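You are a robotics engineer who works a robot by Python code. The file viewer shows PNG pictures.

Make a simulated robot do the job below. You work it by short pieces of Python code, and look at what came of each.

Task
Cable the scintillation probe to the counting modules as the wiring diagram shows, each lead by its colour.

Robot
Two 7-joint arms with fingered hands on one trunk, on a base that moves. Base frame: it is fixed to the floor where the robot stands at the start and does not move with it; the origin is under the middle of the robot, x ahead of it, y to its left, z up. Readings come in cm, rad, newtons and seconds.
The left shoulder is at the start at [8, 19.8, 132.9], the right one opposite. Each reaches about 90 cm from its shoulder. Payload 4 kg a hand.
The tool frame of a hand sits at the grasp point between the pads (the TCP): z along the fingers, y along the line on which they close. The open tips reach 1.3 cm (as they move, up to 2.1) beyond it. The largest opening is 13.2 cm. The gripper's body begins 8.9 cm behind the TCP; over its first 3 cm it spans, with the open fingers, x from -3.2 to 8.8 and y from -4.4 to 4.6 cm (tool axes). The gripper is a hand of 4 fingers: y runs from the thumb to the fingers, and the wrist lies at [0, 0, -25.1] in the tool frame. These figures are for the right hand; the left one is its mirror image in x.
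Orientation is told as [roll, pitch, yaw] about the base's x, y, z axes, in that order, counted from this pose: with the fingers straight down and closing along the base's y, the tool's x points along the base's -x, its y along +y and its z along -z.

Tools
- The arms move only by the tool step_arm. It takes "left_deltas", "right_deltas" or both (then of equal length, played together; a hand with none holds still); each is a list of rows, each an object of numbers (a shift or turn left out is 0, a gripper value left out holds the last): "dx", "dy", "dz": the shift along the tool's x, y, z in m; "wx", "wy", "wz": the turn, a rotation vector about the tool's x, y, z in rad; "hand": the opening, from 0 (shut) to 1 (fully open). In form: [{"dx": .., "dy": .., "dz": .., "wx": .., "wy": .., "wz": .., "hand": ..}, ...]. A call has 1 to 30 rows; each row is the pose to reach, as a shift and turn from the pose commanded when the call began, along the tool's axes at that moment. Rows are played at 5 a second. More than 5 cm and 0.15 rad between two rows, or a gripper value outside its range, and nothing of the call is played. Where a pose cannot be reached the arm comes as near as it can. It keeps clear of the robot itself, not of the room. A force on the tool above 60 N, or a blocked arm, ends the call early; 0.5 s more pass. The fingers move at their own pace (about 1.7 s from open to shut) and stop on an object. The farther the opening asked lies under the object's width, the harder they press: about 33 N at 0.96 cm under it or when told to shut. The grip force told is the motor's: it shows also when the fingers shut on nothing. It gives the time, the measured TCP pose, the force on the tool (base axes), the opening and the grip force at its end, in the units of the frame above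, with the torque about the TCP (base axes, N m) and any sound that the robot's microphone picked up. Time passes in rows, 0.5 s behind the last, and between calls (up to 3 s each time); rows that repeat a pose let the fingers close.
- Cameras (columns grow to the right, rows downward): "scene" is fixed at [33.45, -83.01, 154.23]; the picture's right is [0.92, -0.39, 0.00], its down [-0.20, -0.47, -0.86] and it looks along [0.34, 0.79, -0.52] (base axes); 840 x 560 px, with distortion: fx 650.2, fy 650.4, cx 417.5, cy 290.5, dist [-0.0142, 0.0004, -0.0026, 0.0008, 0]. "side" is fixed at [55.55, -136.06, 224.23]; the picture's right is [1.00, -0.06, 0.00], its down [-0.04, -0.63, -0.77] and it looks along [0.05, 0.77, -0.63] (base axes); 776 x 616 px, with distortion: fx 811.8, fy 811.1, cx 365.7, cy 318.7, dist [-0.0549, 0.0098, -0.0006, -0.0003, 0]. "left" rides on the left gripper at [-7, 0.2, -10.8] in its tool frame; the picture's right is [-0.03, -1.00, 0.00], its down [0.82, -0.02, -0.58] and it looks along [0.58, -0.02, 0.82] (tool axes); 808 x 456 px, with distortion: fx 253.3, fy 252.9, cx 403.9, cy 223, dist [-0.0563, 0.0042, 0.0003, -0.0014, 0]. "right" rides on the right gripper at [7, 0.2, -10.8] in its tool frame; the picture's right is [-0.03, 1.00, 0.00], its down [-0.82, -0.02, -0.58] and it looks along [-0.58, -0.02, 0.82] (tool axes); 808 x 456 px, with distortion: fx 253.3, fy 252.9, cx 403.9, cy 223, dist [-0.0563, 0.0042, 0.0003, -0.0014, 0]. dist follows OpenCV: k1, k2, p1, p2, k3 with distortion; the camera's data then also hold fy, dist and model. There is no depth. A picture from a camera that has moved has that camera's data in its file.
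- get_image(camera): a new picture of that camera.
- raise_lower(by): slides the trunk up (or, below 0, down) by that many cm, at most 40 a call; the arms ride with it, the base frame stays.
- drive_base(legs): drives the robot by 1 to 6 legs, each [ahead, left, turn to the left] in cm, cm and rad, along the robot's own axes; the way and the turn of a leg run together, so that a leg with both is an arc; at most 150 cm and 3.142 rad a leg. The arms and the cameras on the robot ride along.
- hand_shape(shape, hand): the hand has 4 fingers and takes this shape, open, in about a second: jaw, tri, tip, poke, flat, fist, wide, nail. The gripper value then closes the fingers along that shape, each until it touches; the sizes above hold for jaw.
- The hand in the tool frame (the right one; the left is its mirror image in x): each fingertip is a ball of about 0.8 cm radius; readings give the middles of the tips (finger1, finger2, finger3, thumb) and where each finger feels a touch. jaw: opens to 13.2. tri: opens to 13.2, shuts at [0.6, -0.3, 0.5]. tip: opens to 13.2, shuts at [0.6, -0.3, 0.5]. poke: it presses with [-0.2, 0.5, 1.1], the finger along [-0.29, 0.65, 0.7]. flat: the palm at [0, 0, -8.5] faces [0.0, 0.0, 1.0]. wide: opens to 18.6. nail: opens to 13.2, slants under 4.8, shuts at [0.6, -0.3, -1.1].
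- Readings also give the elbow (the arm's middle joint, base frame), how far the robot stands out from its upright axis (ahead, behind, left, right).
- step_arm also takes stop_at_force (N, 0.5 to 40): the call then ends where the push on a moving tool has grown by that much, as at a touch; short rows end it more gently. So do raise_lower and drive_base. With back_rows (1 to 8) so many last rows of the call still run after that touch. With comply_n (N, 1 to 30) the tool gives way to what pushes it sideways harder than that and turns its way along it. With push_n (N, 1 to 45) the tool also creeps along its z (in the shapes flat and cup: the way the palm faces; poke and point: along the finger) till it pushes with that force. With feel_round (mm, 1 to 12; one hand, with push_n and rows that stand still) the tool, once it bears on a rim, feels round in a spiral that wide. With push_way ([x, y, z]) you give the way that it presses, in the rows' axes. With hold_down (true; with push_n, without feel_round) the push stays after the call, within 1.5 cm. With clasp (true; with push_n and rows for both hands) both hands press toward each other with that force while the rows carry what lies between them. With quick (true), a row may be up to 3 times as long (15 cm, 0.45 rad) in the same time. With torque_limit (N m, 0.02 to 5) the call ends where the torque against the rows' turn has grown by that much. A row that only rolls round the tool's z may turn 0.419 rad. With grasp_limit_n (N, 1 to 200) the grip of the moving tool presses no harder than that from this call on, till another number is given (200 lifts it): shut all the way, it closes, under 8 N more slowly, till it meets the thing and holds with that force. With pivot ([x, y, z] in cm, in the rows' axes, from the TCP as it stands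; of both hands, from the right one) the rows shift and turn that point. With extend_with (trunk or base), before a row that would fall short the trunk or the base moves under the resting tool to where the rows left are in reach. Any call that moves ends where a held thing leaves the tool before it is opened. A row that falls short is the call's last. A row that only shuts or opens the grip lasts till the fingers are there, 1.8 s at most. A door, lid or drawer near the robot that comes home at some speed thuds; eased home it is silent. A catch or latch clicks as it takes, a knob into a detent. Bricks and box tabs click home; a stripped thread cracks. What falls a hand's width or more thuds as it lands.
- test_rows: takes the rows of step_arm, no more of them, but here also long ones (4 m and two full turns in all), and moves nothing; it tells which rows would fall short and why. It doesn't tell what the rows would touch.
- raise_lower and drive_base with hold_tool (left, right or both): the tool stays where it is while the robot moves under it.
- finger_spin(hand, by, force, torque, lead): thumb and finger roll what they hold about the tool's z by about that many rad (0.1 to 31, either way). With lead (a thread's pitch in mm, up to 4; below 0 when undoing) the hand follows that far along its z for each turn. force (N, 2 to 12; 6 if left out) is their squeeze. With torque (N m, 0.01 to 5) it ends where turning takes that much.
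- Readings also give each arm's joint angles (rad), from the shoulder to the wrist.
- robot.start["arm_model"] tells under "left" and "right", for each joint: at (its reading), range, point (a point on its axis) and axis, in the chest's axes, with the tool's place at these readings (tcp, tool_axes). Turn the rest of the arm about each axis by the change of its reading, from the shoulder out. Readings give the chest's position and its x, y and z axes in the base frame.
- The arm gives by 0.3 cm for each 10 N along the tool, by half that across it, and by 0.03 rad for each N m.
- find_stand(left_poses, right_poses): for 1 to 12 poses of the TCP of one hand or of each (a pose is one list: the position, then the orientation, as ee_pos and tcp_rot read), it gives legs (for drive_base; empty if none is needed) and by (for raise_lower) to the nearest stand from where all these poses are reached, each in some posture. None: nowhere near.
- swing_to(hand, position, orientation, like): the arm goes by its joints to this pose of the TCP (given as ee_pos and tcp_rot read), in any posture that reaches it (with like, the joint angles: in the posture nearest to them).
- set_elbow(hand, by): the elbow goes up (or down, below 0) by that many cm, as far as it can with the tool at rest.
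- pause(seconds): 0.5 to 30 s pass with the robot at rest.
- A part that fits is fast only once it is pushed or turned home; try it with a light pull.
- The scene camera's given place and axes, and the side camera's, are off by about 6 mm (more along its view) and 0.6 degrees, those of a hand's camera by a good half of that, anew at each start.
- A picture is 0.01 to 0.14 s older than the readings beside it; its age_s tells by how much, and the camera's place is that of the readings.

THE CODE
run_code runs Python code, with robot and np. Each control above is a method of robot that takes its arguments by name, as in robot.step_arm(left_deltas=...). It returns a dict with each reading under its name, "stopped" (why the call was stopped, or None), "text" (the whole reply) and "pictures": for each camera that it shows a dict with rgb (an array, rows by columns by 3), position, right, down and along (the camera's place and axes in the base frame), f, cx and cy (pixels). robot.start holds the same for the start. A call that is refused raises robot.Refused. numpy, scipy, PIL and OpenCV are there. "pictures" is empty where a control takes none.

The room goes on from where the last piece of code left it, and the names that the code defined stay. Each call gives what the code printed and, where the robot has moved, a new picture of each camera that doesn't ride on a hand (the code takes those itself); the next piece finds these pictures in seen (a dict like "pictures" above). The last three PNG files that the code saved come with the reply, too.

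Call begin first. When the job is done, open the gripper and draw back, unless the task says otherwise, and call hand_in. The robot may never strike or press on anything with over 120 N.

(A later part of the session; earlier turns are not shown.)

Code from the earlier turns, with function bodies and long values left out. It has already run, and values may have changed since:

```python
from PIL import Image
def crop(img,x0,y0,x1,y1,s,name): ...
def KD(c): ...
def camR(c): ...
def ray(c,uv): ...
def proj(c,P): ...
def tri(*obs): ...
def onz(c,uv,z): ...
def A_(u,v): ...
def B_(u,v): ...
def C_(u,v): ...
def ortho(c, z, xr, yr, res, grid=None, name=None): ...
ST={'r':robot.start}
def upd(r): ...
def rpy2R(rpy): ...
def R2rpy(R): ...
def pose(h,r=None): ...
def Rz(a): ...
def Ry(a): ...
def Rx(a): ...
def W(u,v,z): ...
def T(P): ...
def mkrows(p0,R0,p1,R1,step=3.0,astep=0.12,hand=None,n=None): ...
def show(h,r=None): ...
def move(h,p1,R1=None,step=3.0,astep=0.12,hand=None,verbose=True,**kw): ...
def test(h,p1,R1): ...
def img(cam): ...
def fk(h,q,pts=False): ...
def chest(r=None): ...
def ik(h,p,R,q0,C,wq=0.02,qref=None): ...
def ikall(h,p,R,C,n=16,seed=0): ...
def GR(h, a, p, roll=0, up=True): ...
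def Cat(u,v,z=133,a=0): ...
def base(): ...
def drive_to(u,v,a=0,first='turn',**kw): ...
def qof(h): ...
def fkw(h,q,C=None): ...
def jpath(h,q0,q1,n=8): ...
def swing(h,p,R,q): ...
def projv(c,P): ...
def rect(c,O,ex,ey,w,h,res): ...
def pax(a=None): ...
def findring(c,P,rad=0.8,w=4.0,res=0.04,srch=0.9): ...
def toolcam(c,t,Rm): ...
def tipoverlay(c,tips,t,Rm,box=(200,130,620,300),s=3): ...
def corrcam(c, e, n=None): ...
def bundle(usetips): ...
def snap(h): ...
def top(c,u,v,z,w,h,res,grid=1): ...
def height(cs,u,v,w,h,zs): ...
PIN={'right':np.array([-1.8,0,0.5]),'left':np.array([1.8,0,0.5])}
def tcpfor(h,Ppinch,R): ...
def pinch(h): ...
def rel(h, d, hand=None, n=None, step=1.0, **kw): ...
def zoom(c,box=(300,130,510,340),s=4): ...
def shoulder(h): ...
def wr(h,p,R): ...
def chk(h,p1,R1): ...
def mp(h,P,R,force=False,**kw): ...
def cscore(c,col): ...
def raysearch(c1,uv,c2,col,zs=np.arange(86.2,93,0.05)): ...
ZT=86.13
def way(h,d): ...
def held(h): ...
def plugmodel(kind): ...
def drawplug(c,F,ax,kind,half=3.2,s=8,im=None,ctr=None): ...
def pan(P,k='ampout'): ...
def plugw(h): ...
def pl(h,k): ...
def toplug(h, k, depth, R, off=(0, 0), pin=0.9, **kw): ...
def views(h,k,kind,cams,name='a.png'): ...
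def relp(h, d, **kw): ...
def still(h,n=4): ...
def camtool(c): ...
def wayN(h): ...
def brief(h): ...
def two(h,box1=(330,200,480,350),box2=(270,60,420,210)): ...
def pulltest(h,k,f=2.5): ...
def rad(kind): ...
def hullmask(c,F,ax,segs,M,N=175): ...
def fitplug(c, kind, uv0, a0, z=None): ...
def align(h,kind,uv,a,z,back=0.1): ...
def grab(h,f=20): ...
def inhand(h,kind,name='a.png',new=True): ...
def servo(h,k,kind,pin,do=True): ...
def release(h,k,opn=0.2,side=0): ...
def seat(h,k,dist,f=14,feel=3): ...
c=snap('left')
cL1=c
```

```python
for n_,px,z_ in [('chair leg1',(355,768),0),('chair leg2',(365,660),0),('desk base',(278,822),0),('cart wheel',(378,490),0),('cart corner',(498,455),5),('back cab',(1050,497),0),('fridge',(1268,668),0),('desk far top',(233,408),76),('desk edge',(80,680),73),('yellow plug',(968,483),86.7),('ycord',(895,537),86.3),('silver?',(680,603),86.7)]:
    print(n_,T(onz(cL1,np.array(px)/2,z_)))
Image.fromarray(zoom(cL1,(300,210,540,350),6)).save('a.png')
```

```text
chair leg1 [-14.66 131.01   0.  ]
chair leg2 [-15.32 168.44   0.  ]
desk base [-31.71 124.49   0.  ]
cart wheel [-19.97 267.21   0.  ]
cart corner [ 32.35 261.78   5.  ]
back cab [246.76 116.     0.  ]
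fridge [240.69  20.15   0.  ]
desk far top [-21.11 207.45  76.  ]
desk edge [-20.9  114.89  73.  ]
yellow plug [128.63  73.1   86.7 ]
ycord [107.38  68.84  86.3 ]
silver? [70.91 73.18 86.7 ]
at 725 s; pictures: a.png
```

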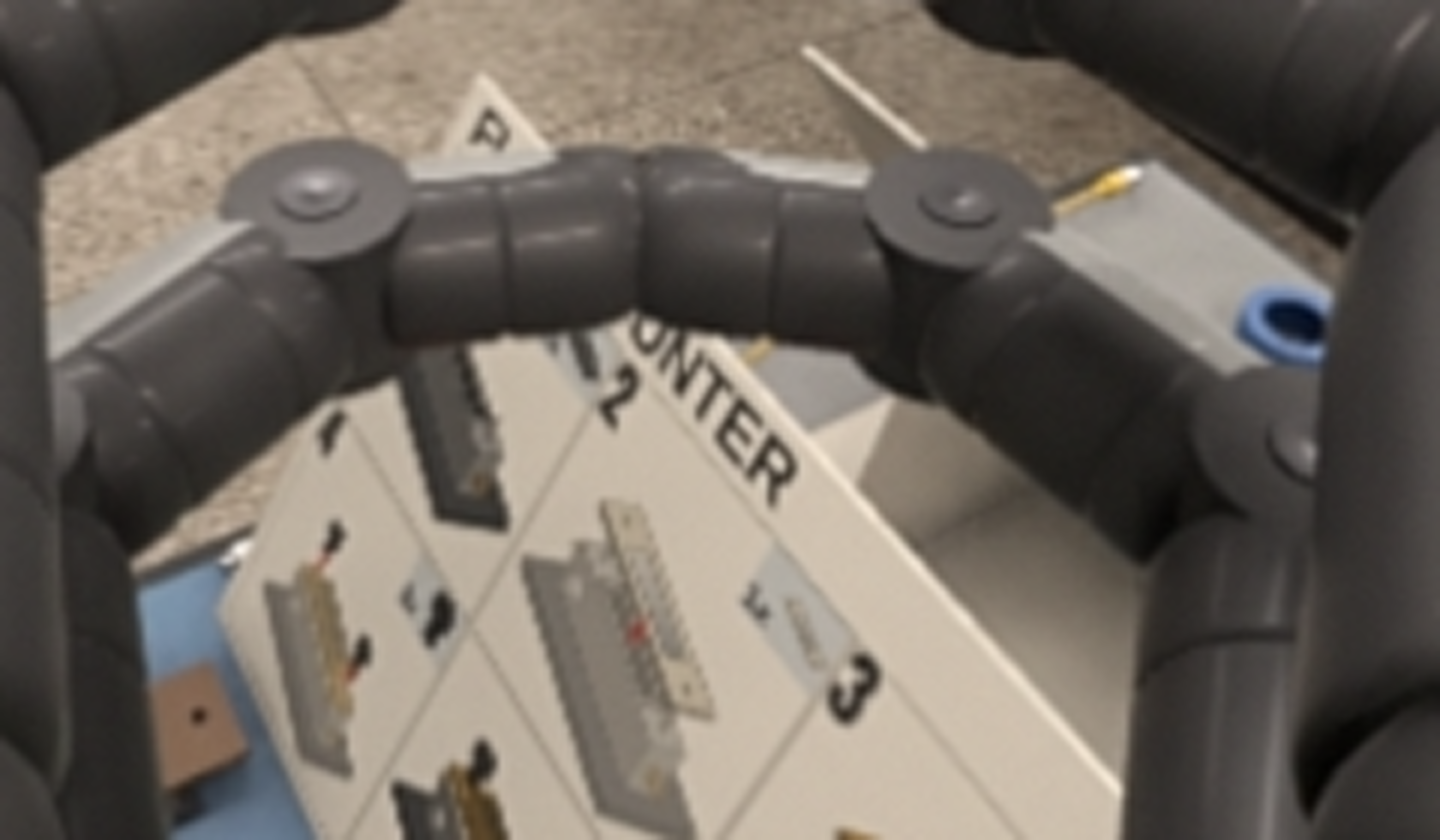

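```python
mp('right',(57,-48,114),GR('right',120,90),step=2)
drive_to(14,45,0)
brief('left'); brief('right')
c=snap('left'); Image.fromarray(zoom(c,(0,0,808,456),2)).save('a.png'); cL2=c
```

```text
right pinch [ 60.68 -45.65 115.36] F [0.27 0.43 0.8 ]  gap 0.0 grip 19.8 touch None 
   >> ['right hand out of reach, approached as far as the arm can: row 2 (row 2: joint 3, 6 at its end (1 is at the shoulder); short by 0.4 cm and 0.052 rad)']
    q [-0.016, -0.19, 1.688, 0.578, 1.311, -2.88, 0.068] reach 40 43
base [14.15 45.51] 0.01402997886662256 None [63.8, 27.5, 60.2, 27.5]
left pinch [ 73.96 103.64 139.94] F [-0.51  1.17  0.2 ]  gap 0.0 grip 20.1 touch None 
right pinch [ 66.77  25.65 115.13] F [-0.32  0.02 -0.4 ]  gap 0.0 grip 19.7 touch None
at 730 s; pictures: scene, side, a.png
```

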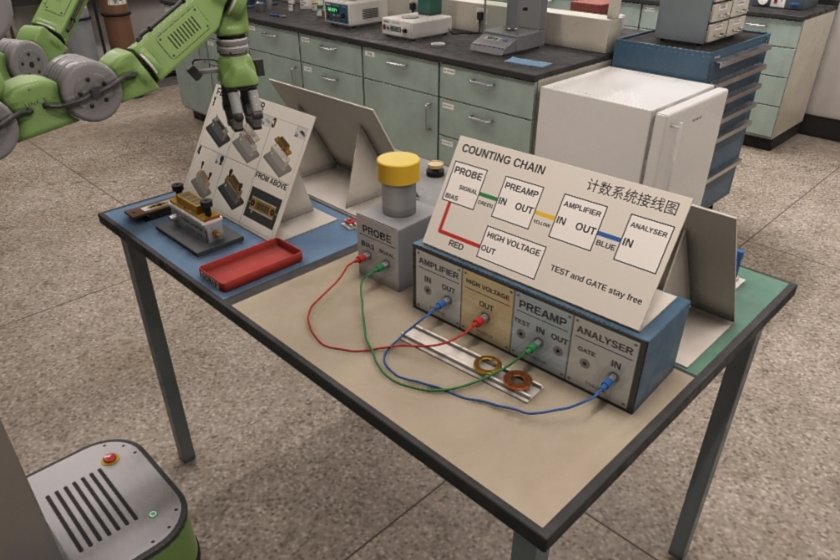

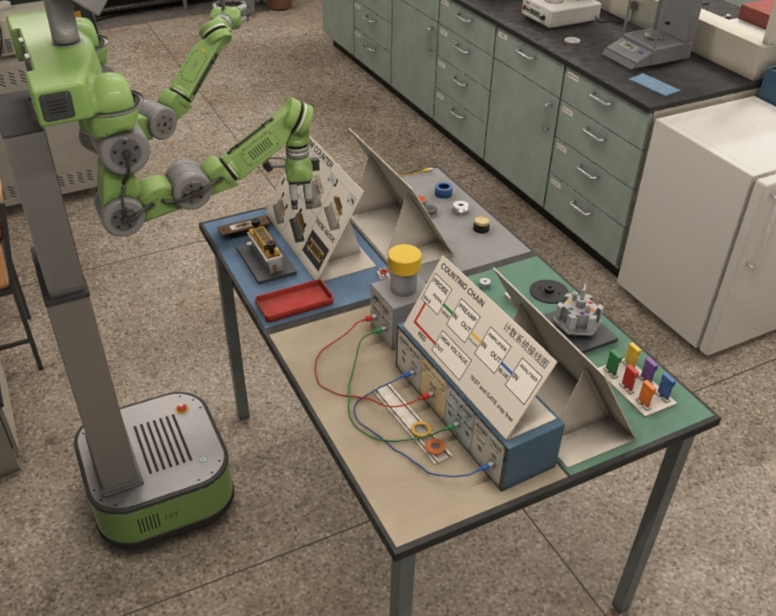

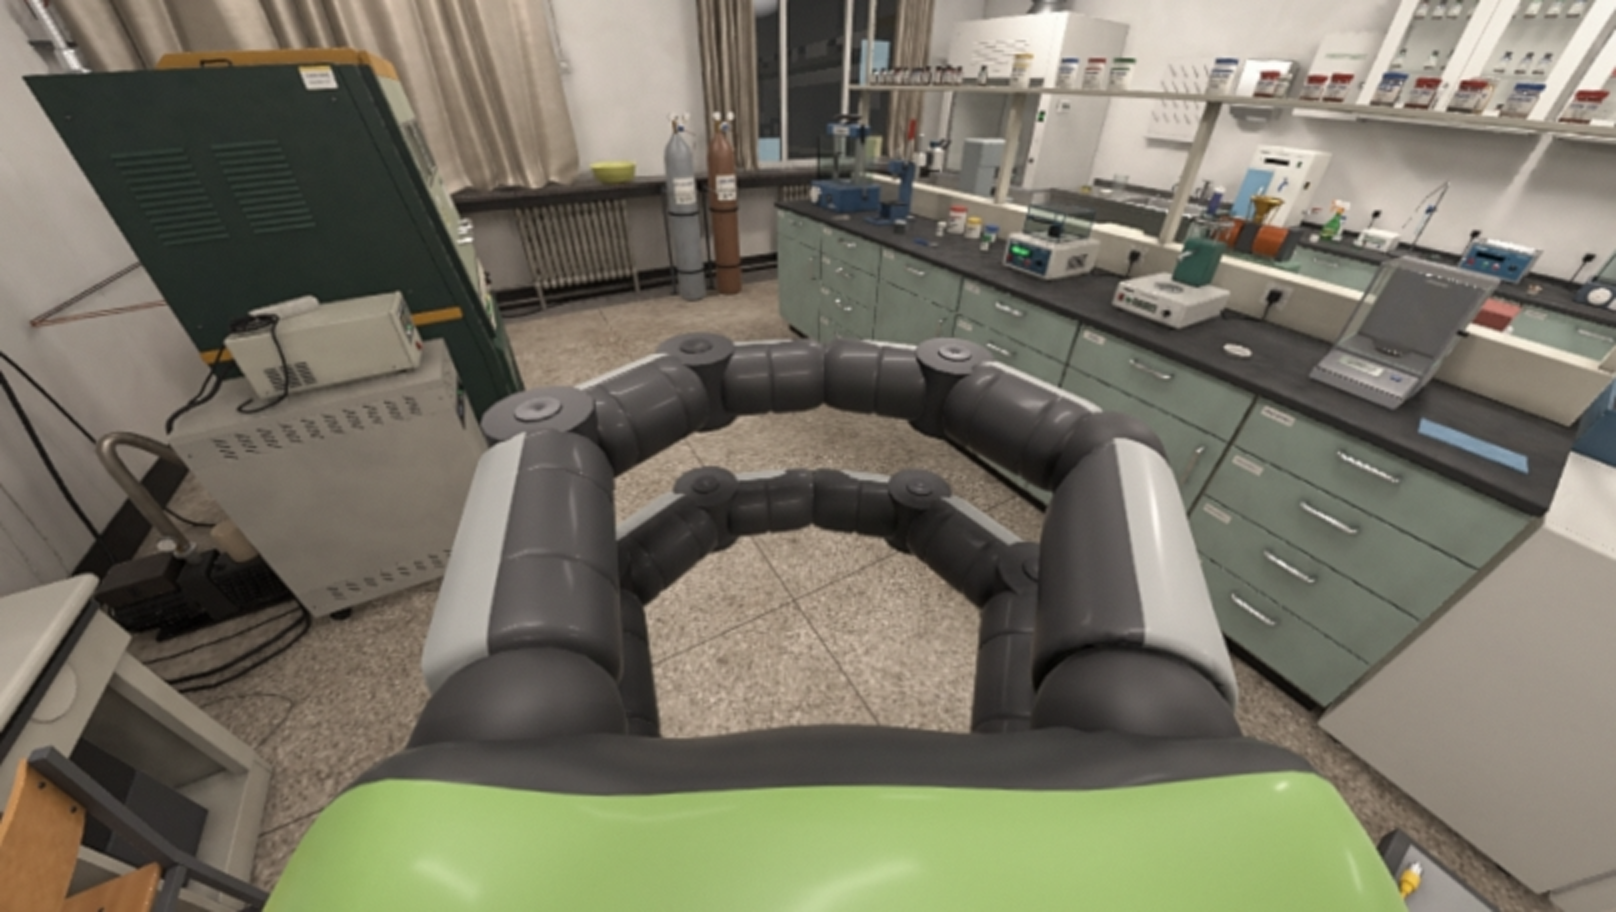

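```python
sc_=snap('scene'); sd_=snap('side')
Image.fromarray(np.hstack([zoom(sc_,(90,60,410,260),3),zoom(sd_,(180,110,500,310),3)])).save('a.png')
```

```text
(*obs)
at 730 s; pictures: a.png
```

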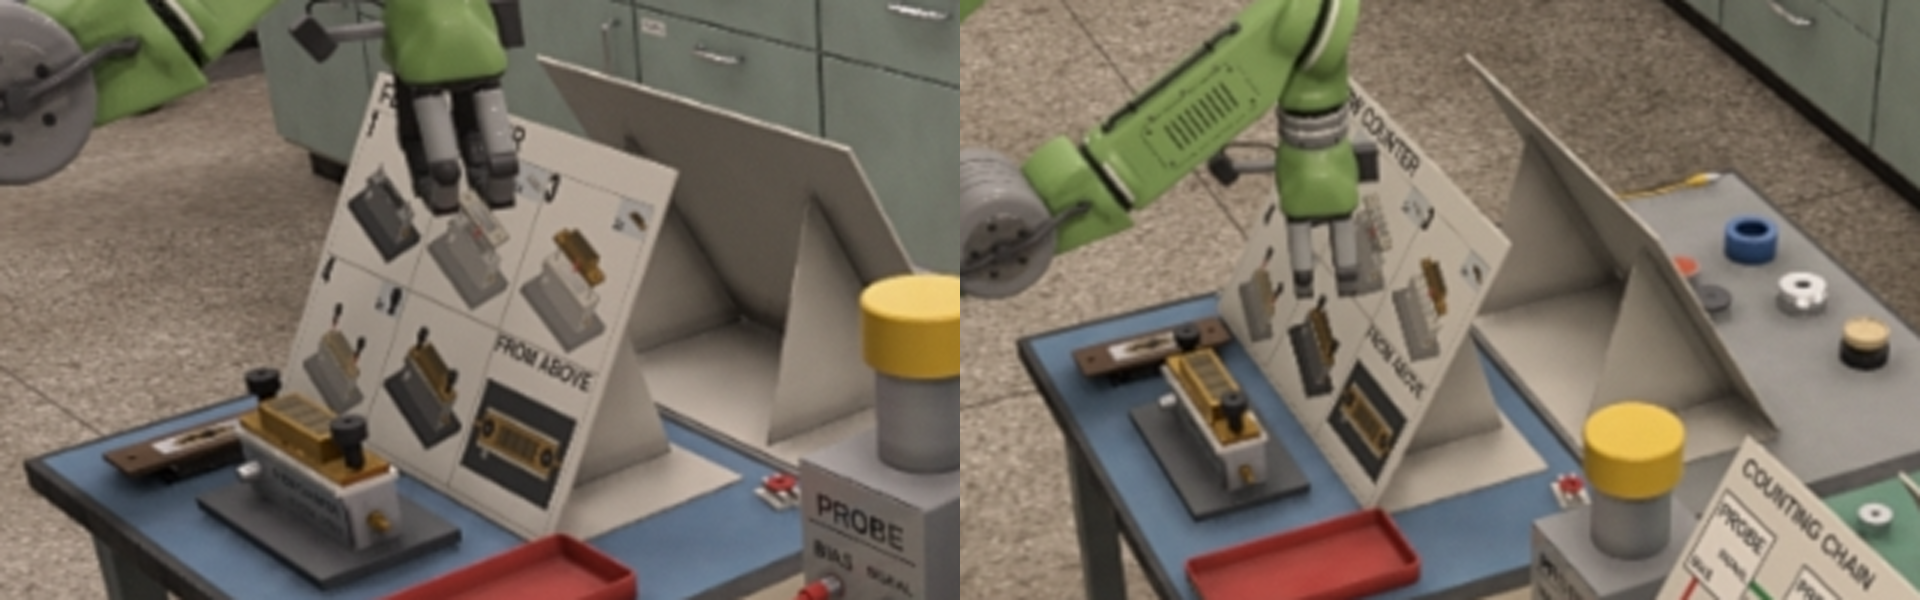

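```python
def sp(x,y): return (90+x/3,60+y/3)
def dp(x,y): return (180+(x-960)/3,110+y/3)
for n_,a_,b_ in [('c1 top right',sp(678,171),dp(1511,243)),('c1 top left',(217,84),(304,131)),('c1 bot right',sp(543,540),dp(1370,505)),('c2 top left',sp(540,58),dp(1467,56)),('c2 top right',sp(850,148),dp(1655,235)),('table corner',sp(26,462),dp(1020,339))]:
    P_,e_=tri((sc_,a_),(sd_,b_)); print(n_,T(P_),e_)
print('c1 bot left',T(onz(sd_,dp(1220,305),86.2)),'far corner',T(onz(sd_,dp(1728,171),86.1)),'leg foot',T(onz(sd_,(243,417),0)),T(onz(sc_,(187,460),0)), 'chair foot',T(onz(sd_,(41,368),0)),'desk',T(onz(sd_,(18,468),0)))
print('base plate',[T(onz(sd_,p_,0)).round(0) for p_ in [(110,545),(225,510),(234,490)]])
```

```text
c1 top right [ 80.71  22.39 115.03] [0.04, 0.04]
c1 top left [ 78.91  60.1  115.76] [0.08, 0.08]
c1 bot right [65.97 21.6  91.65] [0.15, 0.15]
c2 top left [ 91.96  56.84 115.26] [0.04, 0.04]
c2 top right [ 92.65  17.86 115.25] [0.02, 0.02]
table corner [45.15 63.51 90.85] [0.18, 0.18]
c1 bot left [67.78 68.43 86.2 ] far corner [131.31  71.44  86.1 ] leg foot [50.85 67.47  0.  ] [53.1  69.88  0.  ] chair foot [-15.74 128.54   0.  ] desk [-30.95  77.24   0.  ]
base plate [array([-7., 31.,  0.]), array([31., 28.,  0.]), array([37., 35.,  0.])]
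at 730 s; pictures: none, as the robot has not moved
```

```python
drive_to(17,100,0)
drive_to(60,142,0)
brief('left'); brief('right')
c=snap('right'); Image.fromarray(zoom(c,(0,0,808,456),2)).save('a.png')
```

```text
base [17.14 99.74] -0.10056158015954218 None [63.8, 27.5, 60.6, 27.5]
base [ 60.2  141.57] -0.21515313918570694 None [64.0, 27.5, 60.5, 27.5]
left pinch [120.31 199.55 139.72] F [-0.34  0.24  0.2 ]  gap 0.0 grip 19.8 touch None 
right pinch [112.76 121.74 115.09] F [-0.05 -0.41  0.2 ]  gap 0.0 grip 19.9 touch None
at 738 s; pictures: scene, side, a.png
```

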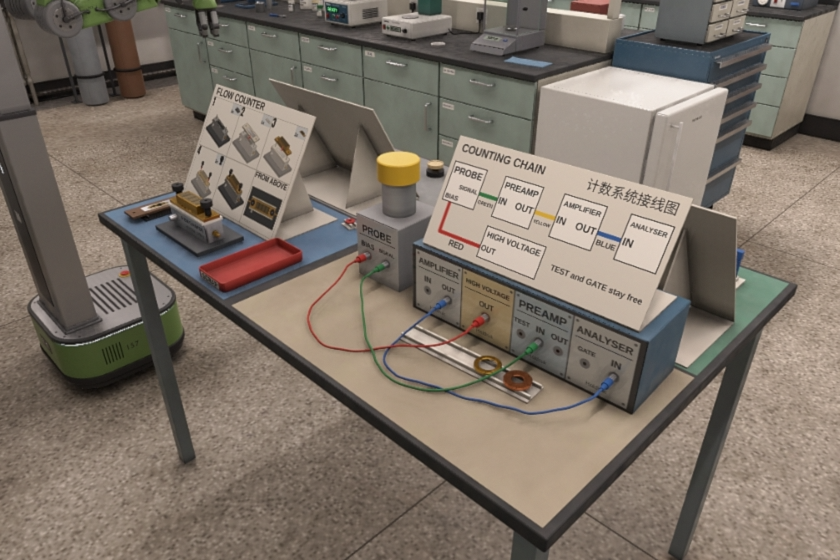

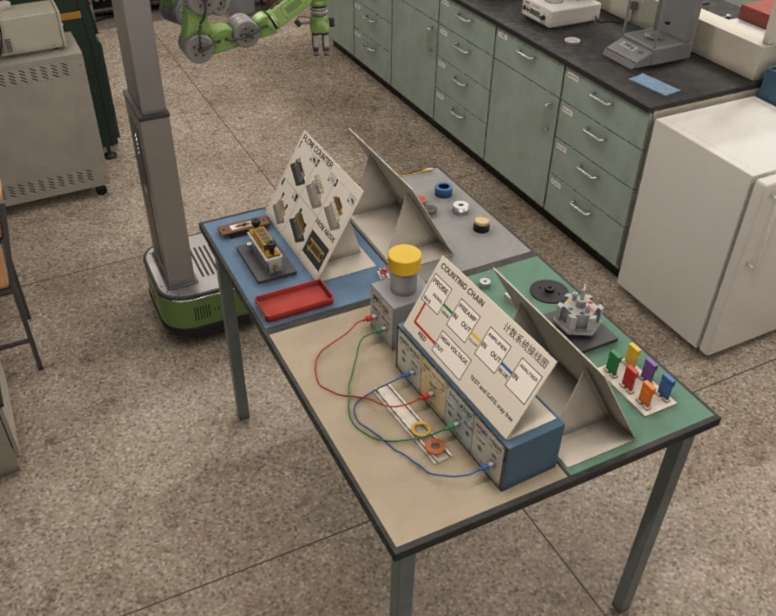

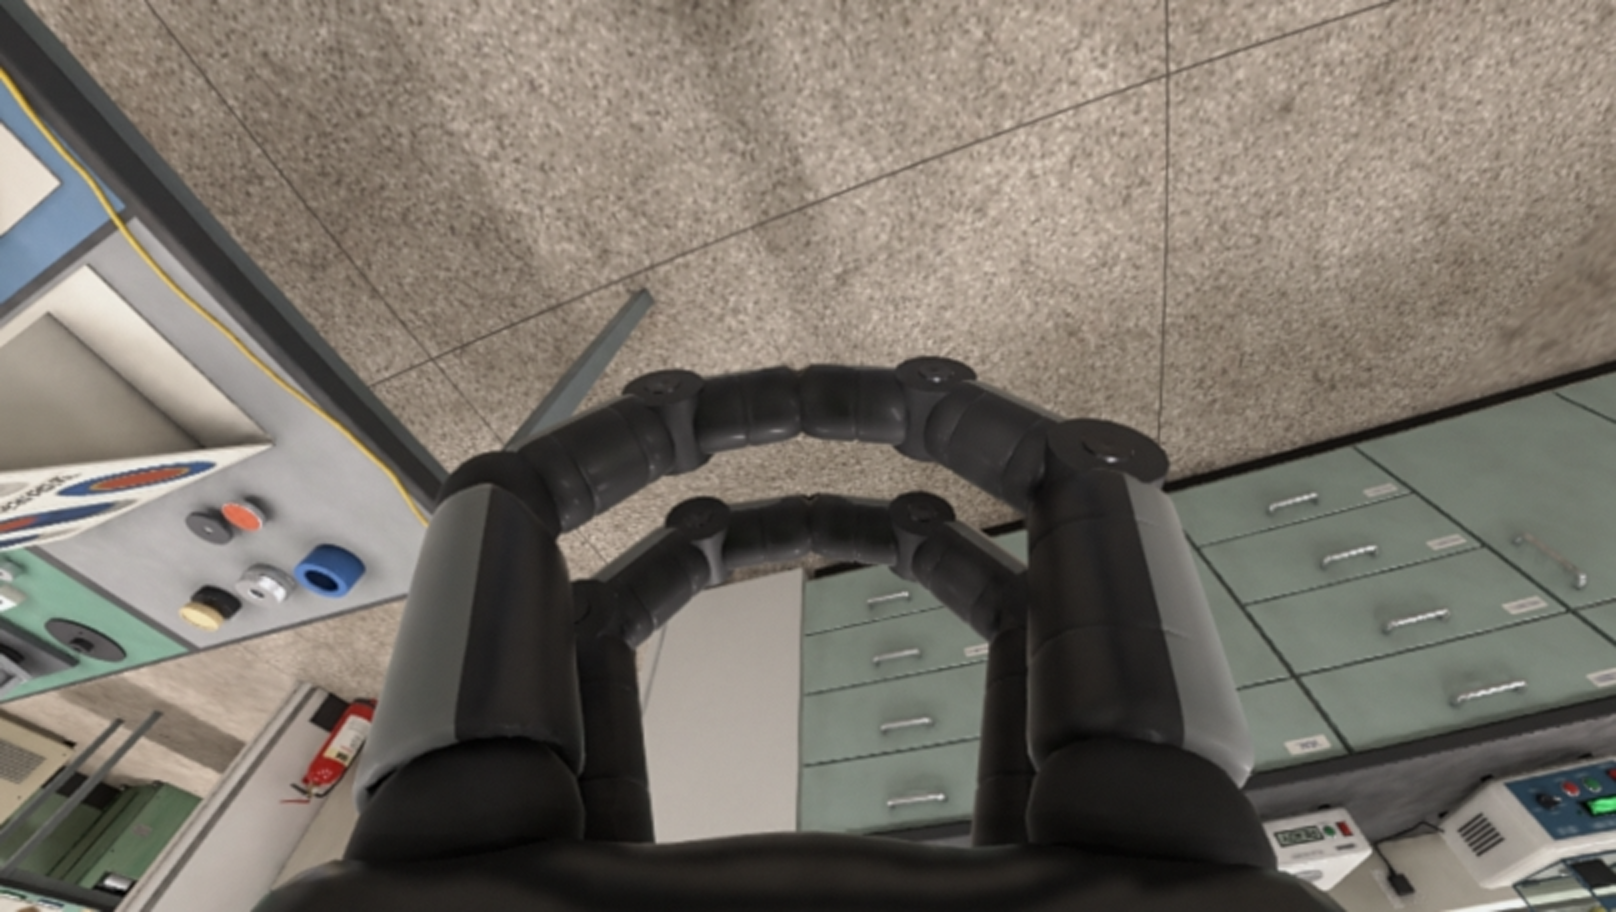

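```python
drive_to(99,148,-90,first='move')
def rr(x,y,z):
    b_,h_=base(); d_=Rz(h_)[:2,:2]@np.array([x,y]); return (b_[0]+d_[0],b_[1]+d_[1],z)
def GRr(h,a,p,roll=0): return GR(h,a+np.degrees(base()[1]),p,roll)
mp('left',rr(70.3,26.4,138),GRr('left',-10,10),step=2.5)
mp('left',rr(58.3,14.4,128),GRr('left',-60,15),step=2.5)
mp('left',rr(54,16,116),GRr('left',-80,40),step=2.5)
mp('left',rr(52,24,110),GRr('left',-90,85),step=2.5)
mp('right',rr(52,-24,110),GRr('right',120,90),step=2.5)
mp('right',rr(52,-24,110),GRr('right',90,85),step=2.5)
cl=snap('left'); cr=snap('right'); Image.fromarray(np.vstack([cl['rgb'],cr['rgb']])).save('a.png')
```

```text
base [ 98.67 148.11] -89.82575229764646 None [63.8, 27.5, 60.5, 27.5]
left pinch [125.03  77.93 138.14] F [-0.52  0.31 -0.3 ]  gap 0.0 grip 19.9 touch None 
    q [0.262, -0.07, 1.435, 0.993, 0.845, -1.218, 1.55] reach 37 43
left pinch [113.4   89.86 128.09] F [-0.28  0.65 -0.2 ]  gap 0.0 grip 20.2 touch None 
    q [0.356, -0.216, 1.407, 0.955, 1.874, -1.911, 1.206] reach 39 41
left pinch [114.78  94.11 115.73] F [-0.17 -0.15 -0.7 ]  gap 0.0 grip 20.1 touch None 
    q [0.297, -0.117, 1.395, 0.702, 1.925, -2.492, 1.229] reach 41 46
left pinch [122.88  96.47 110.2 ] F [0.87 0.3  0.8 ]  gap 0.0 grip 20.2 touch None 
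    q [0.103, -0.152, 1.433, 0.74, 1.286, -2.744, 1.133] reach 44 46
right pinch [ 74.75  96.07 109.92] F [ 0.37 -0.15 -0.2 ]  gap 0.0 grip 20.1 touch None 
    q [0.07, -0.232, 1.573, 0.639, 1.079, -2.615, 0.489] reach 42 44
right pinch [ 74.75  96.12 110.1 ] F [ 0.19 -0.61  0.8 ]  gap 0.0 grip 19.6 touch None 
    q [0.106, -0.182, 1.58, 0.569, 1.152, -2.594, 0.983] reach 43 45
at 758 s; pictures: scene, side, a.png
```

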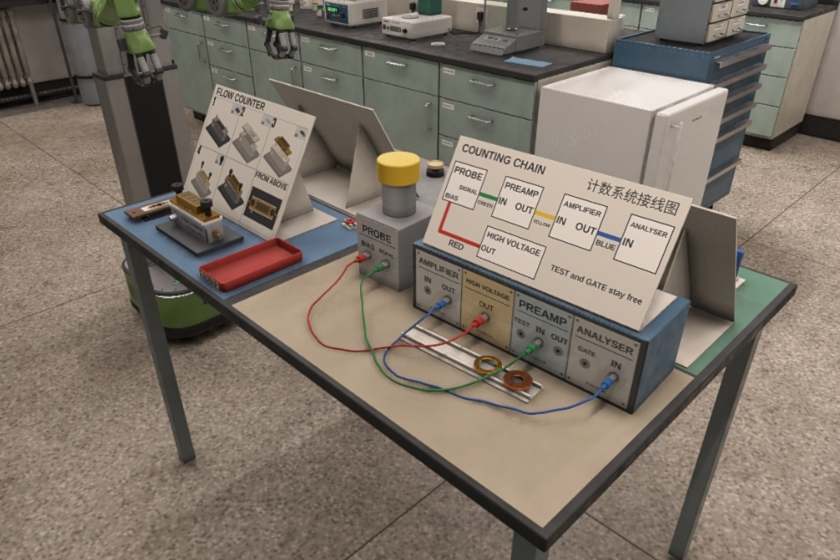

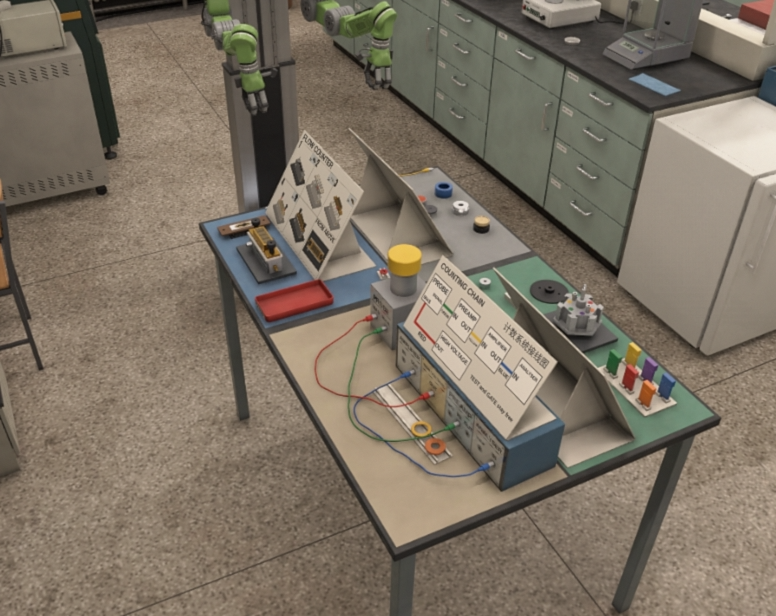

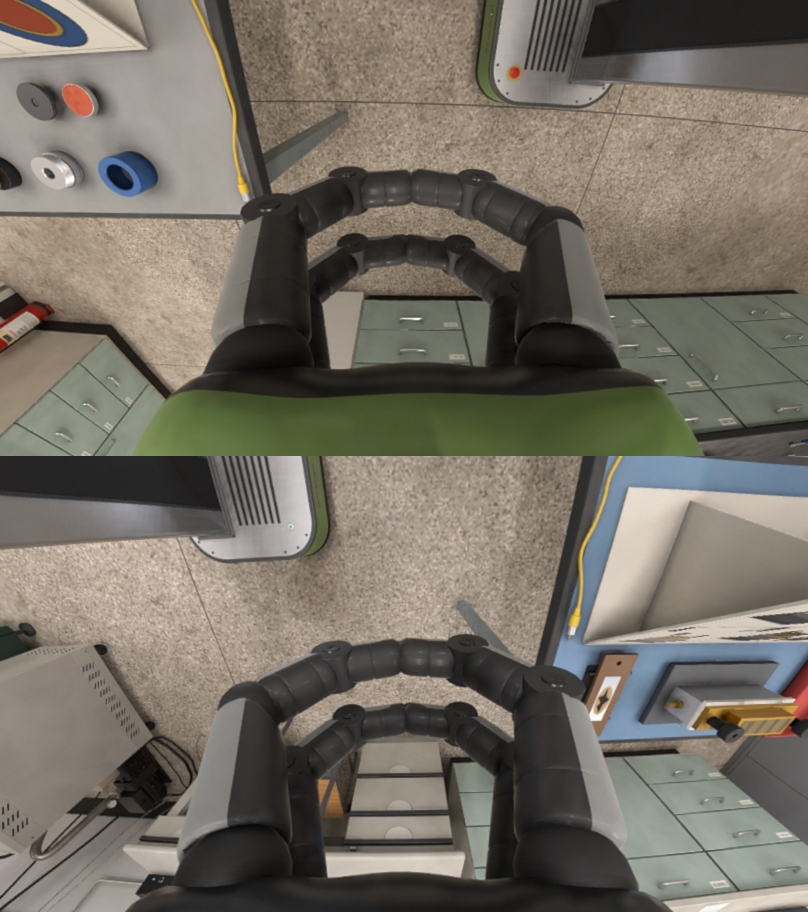

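```python
drive_to(99,133,-90)
upd(robot.raise_lower(by=-9))
brief('left'); brief('right')
cl=snap('left'); cr=snap('right'); Image.fromarray(np.vstack([cl['rgb'],cr['rgb']])).save('a.png')
Image.fromarray(np.hstack([top(cr,74,66,ZT+0.1,20,30,0.035,grid=2),top(cl,122,66,ZT+0.1,20,30,0.035,grid=2)])).save('b.png')
```

```text
base [ 99.3  132.53] -89.65386495910721 None [57.9, 27.5, 30.0, 30.4]
left pinch [123.3   81.16 101.25] F [-0.4  -0.49 -0.6 ]  gap 0.0 grip 20.3 touch None 
right pinch [ 75.19  80.96 101.04] F [ 0.39  0.17 -0.4 ]  gap 0.0 grip 20.5 touch None
at 761 s; pictures: scene, side, a.png, b.png
```

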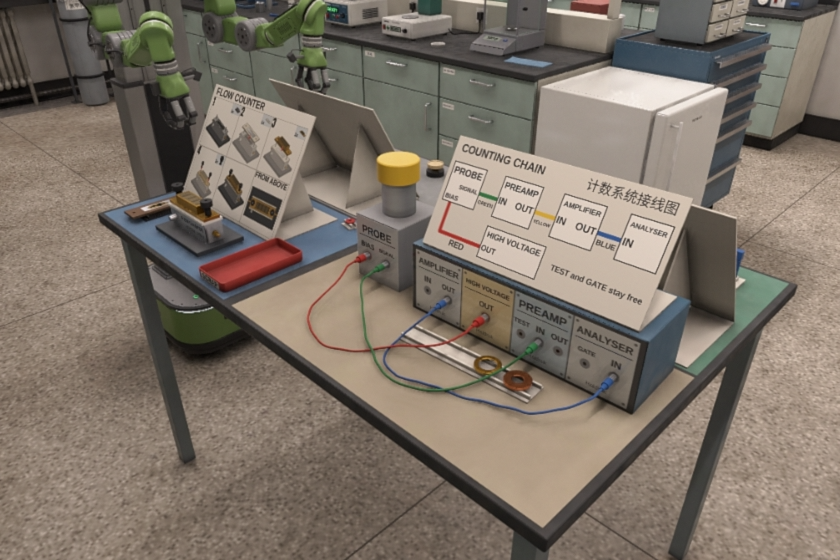

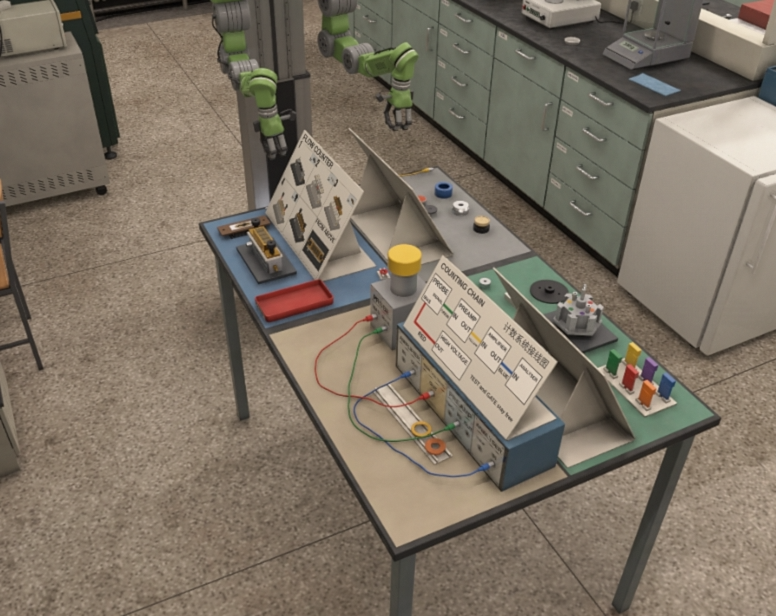

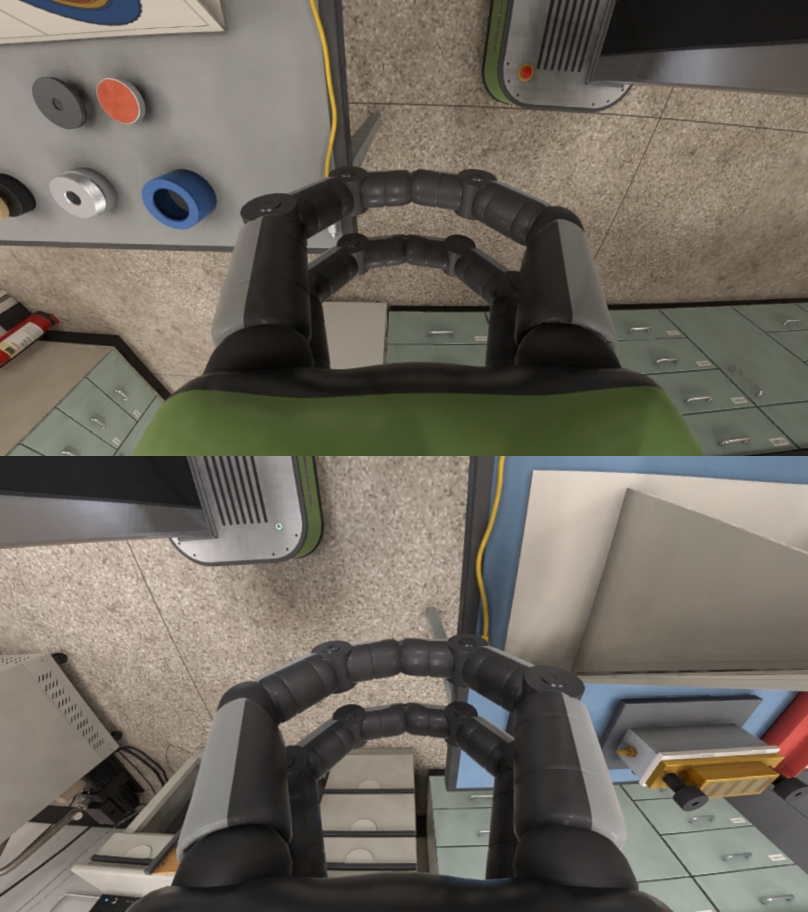

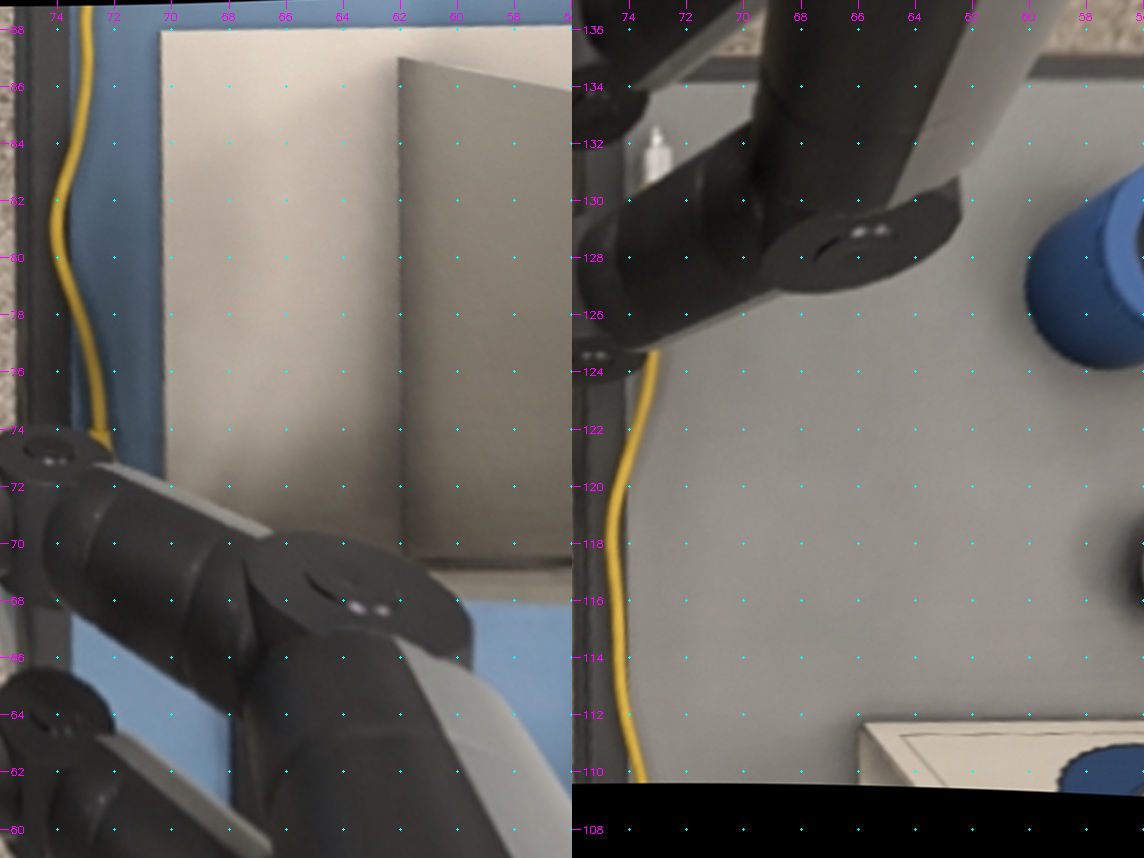

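```python
mp('right',rr(46,-24,100),GRr('right',90,88),step=2.5)
drive_to(104,127,-90)
mp('left',(129.3,73,94),GR('left',180,90),step=2,hand=0.19)
c=snap('left'); Image.fromarray(c['rgb']).save('a.png')
x,im=fitplug(c,'yellow',(129.3,73),0); print(x)
Image.fromarray(np.hstack([top(c,127,72,ZT+0.5,14,14,0.02,grid=1),im])).save('b.png')
```

```text
right pinch [ 75.5   86.3  100.05] F [-0.43  0.27  0.7 ]  gap 0.0 grip 19.8 touch None 
    q [0.082, -0.469, 1.663, 0.838, 1.244, -2.763, 1.141] reach 38 44
base [104.07 127.38] -89.76845651813338 None [57.8, 27.5, 30.1, 28.3]
left pinch [129.07  73.08  94.01] F [-0.11  0.26  0.  ]  gap 2.43 grip 0.0 touch None 
    q [0.077, -0.042, 1.206, 0.745, 0.958, -2.461, 0.878] reach 44 48
[129.23  73.15   0.27]
Traceback (most recent call last):
  File "code123", line 6, in <module>
    Image.fromarray(np.hstack([top(c,127,72,ZT+0.5,14,14,0.02,grid=1),im])).save('b.png')
                    ~~~~~~~~~^^^^^^^^^^^^^^^^^^^^^^^^^^^^^^^^^^^^^^^^^^^^^
ValueError: all the input array dimensions except for the concatenation axis must match exactly, but along dimension 0, the array at index 0 has size 701 and the array at index 1 has size 700
at 765 s; pictures: scene, side, a.png
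```

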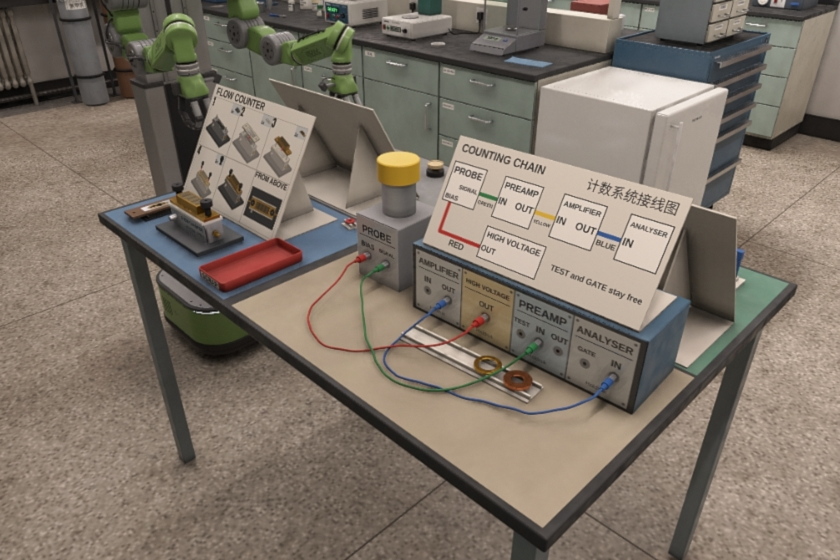

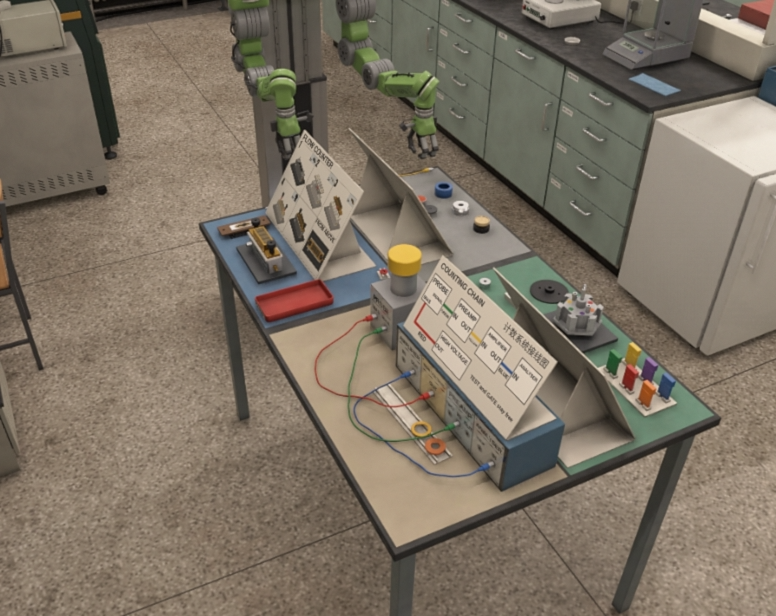

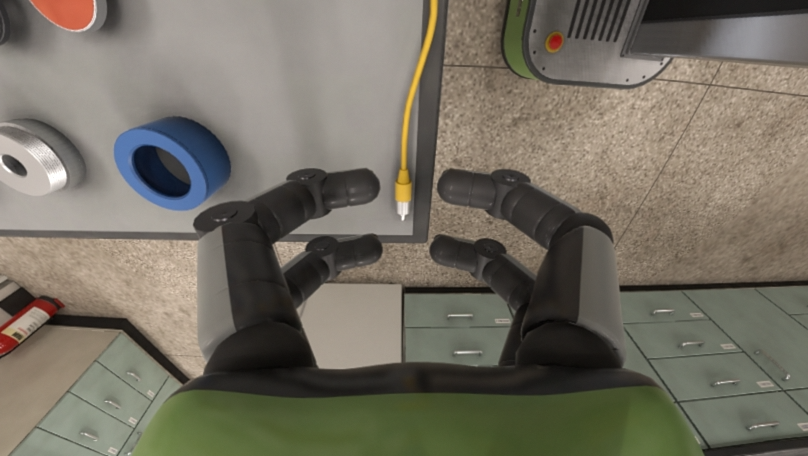

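```python
mp('left',(129.2,73.15,90),GR('left',180,90),step=1.5,hand=0.17)
x,im=align('left','yellow',(129.2,73.15),0,88.3,back=0.0)
x,im2=align('left','yellow',x[:2],x[2],87.5,back=0.0)
c=snap('left'); x3,im3=fitplug(c,'yellow',x[:2],x[2]); p_,R_=camtool(c); print(x3,T(p_+R_@PIN['left']))
Image.fromarray(np.hstack([im,im3])).save('a.png'); Image.fromarray(c['rgb']).save('b.png')
```

```text
left pinch [129.32  73.09  90.03] F [-0.04 -0.09 -0.4 ]  gap 2.14 grip 0.1 touch None 
    q [0.079, -0.04, 1.084, 0.799, 0.855, -2.325, 0.77] reach 46 49
plug [129.18  73.24   0.38] corr [-0.01 -0.15]
left pinch [129.26  73.01  88.32] F [0.57 0.1  0.4 ]  gap 2.14 grip 0.1 touch None 
    q [0.077, -0.028, 1.031, 0.803, 0.815, -2.265, 0.738] reach 46 50
plug [129.21  73.26   0.39] corr [-0.01  0.  ]
left pinch [129.43  73.06  87.39] F [ 0.41 -0.05 -0.7 ]  gap 2.14 grip 0.0 touch None 
    q [0.082, -0.012, 1.009, 0.791, 0.806, -2.243, 0.731] reach 46 51
[129.18  73.25   0.39] [129.29  73.19  87.52]
at 769 s; pictures: scene, side, a.png, b.png
```

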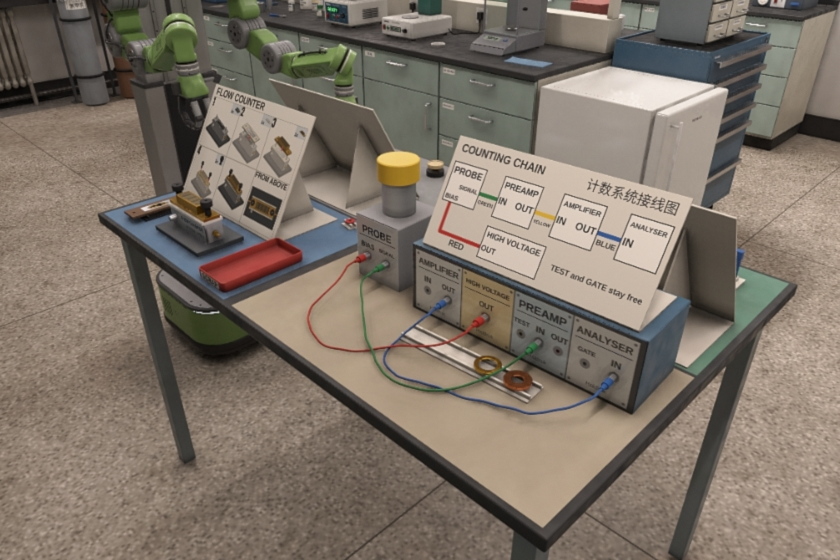

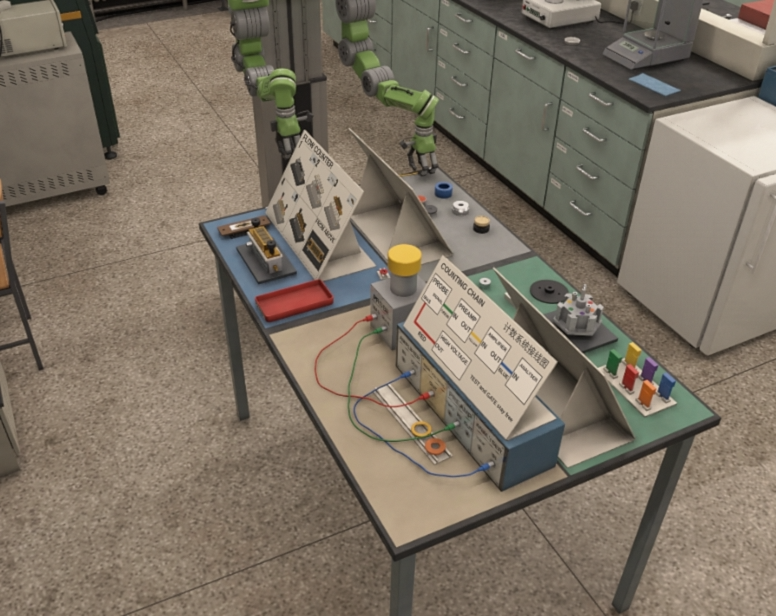

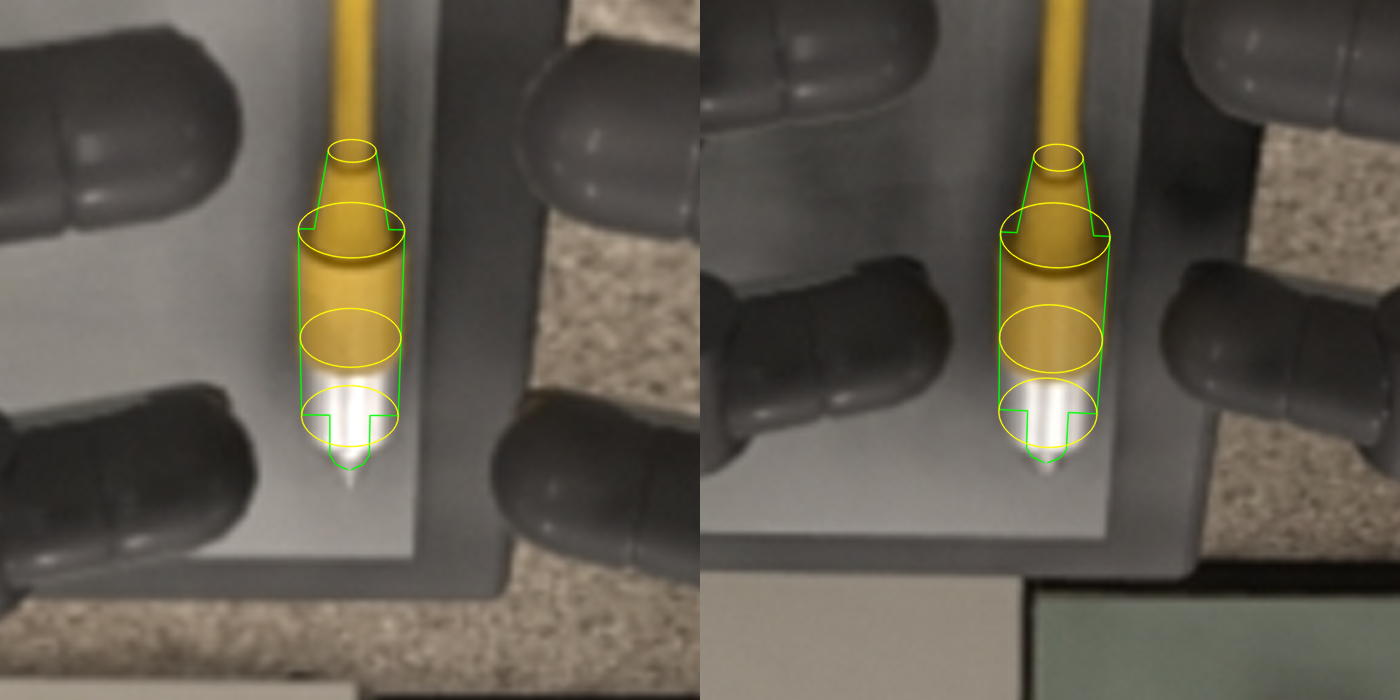

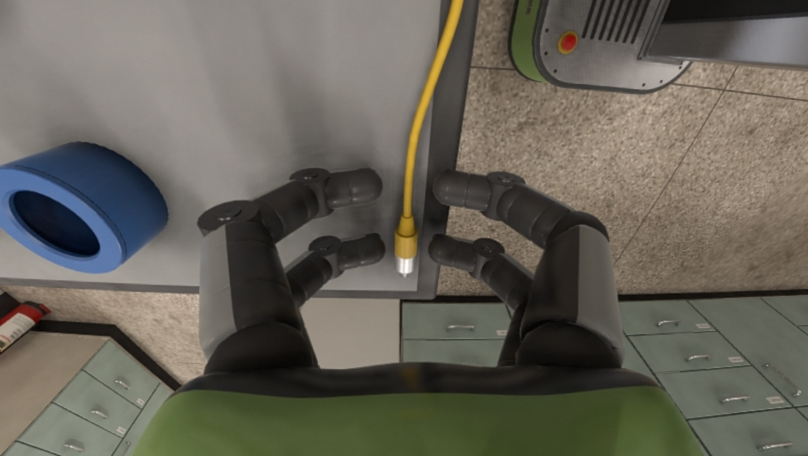

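```python
c=grab('left'); print(held('left'))
```

```text
left pinch [129.26  73.    86.9 ] F [-1.19  0.25  2.3 ] mean [-0.16 -0.26  1.06] gap 2.3 grip 0.0 touch [None, [1.88, 1.67, -0.26], [1.89, -1.63, -0.26], None] 
left pinch [129.27  73.03  86.87] F [ 0.19 -0.61  1.2 ] mean [-0.04 -0.25  2.85] gap 0.37 grip 4.6 touch [[-1.84, 0.59, -0.36], [1.8, 0.6, -1.01], [1.77, -0.68, -1.01], [-1.78, -0.79, -0.26]] 
left pinch [129.13  73.17  88.34] F [-0.09 -0.5   0.3 ]  gap 0.32 grip 5.2 touch [None, [1.83, 0.69, -0.94], [1.81, -0.66, -1.03], None] 
left pinch [129.13  73.16  88.28] F [ 0.53  0.54 -0.2 ] mean [0.1  0.09 0.18] gap 0.09 grip 19.3 touch [None, [1.77, 0.57, -1.05], [1.81, -0.62, -1.12], None] 
[[-1.73, 0.47, -1.14], [1.76, 1.0, -1.21], [1.81, -1.13, -1.14], [-1.92, -0.8, -1.09]]
True
at 778 s; pictures: scene, side, b.png
```

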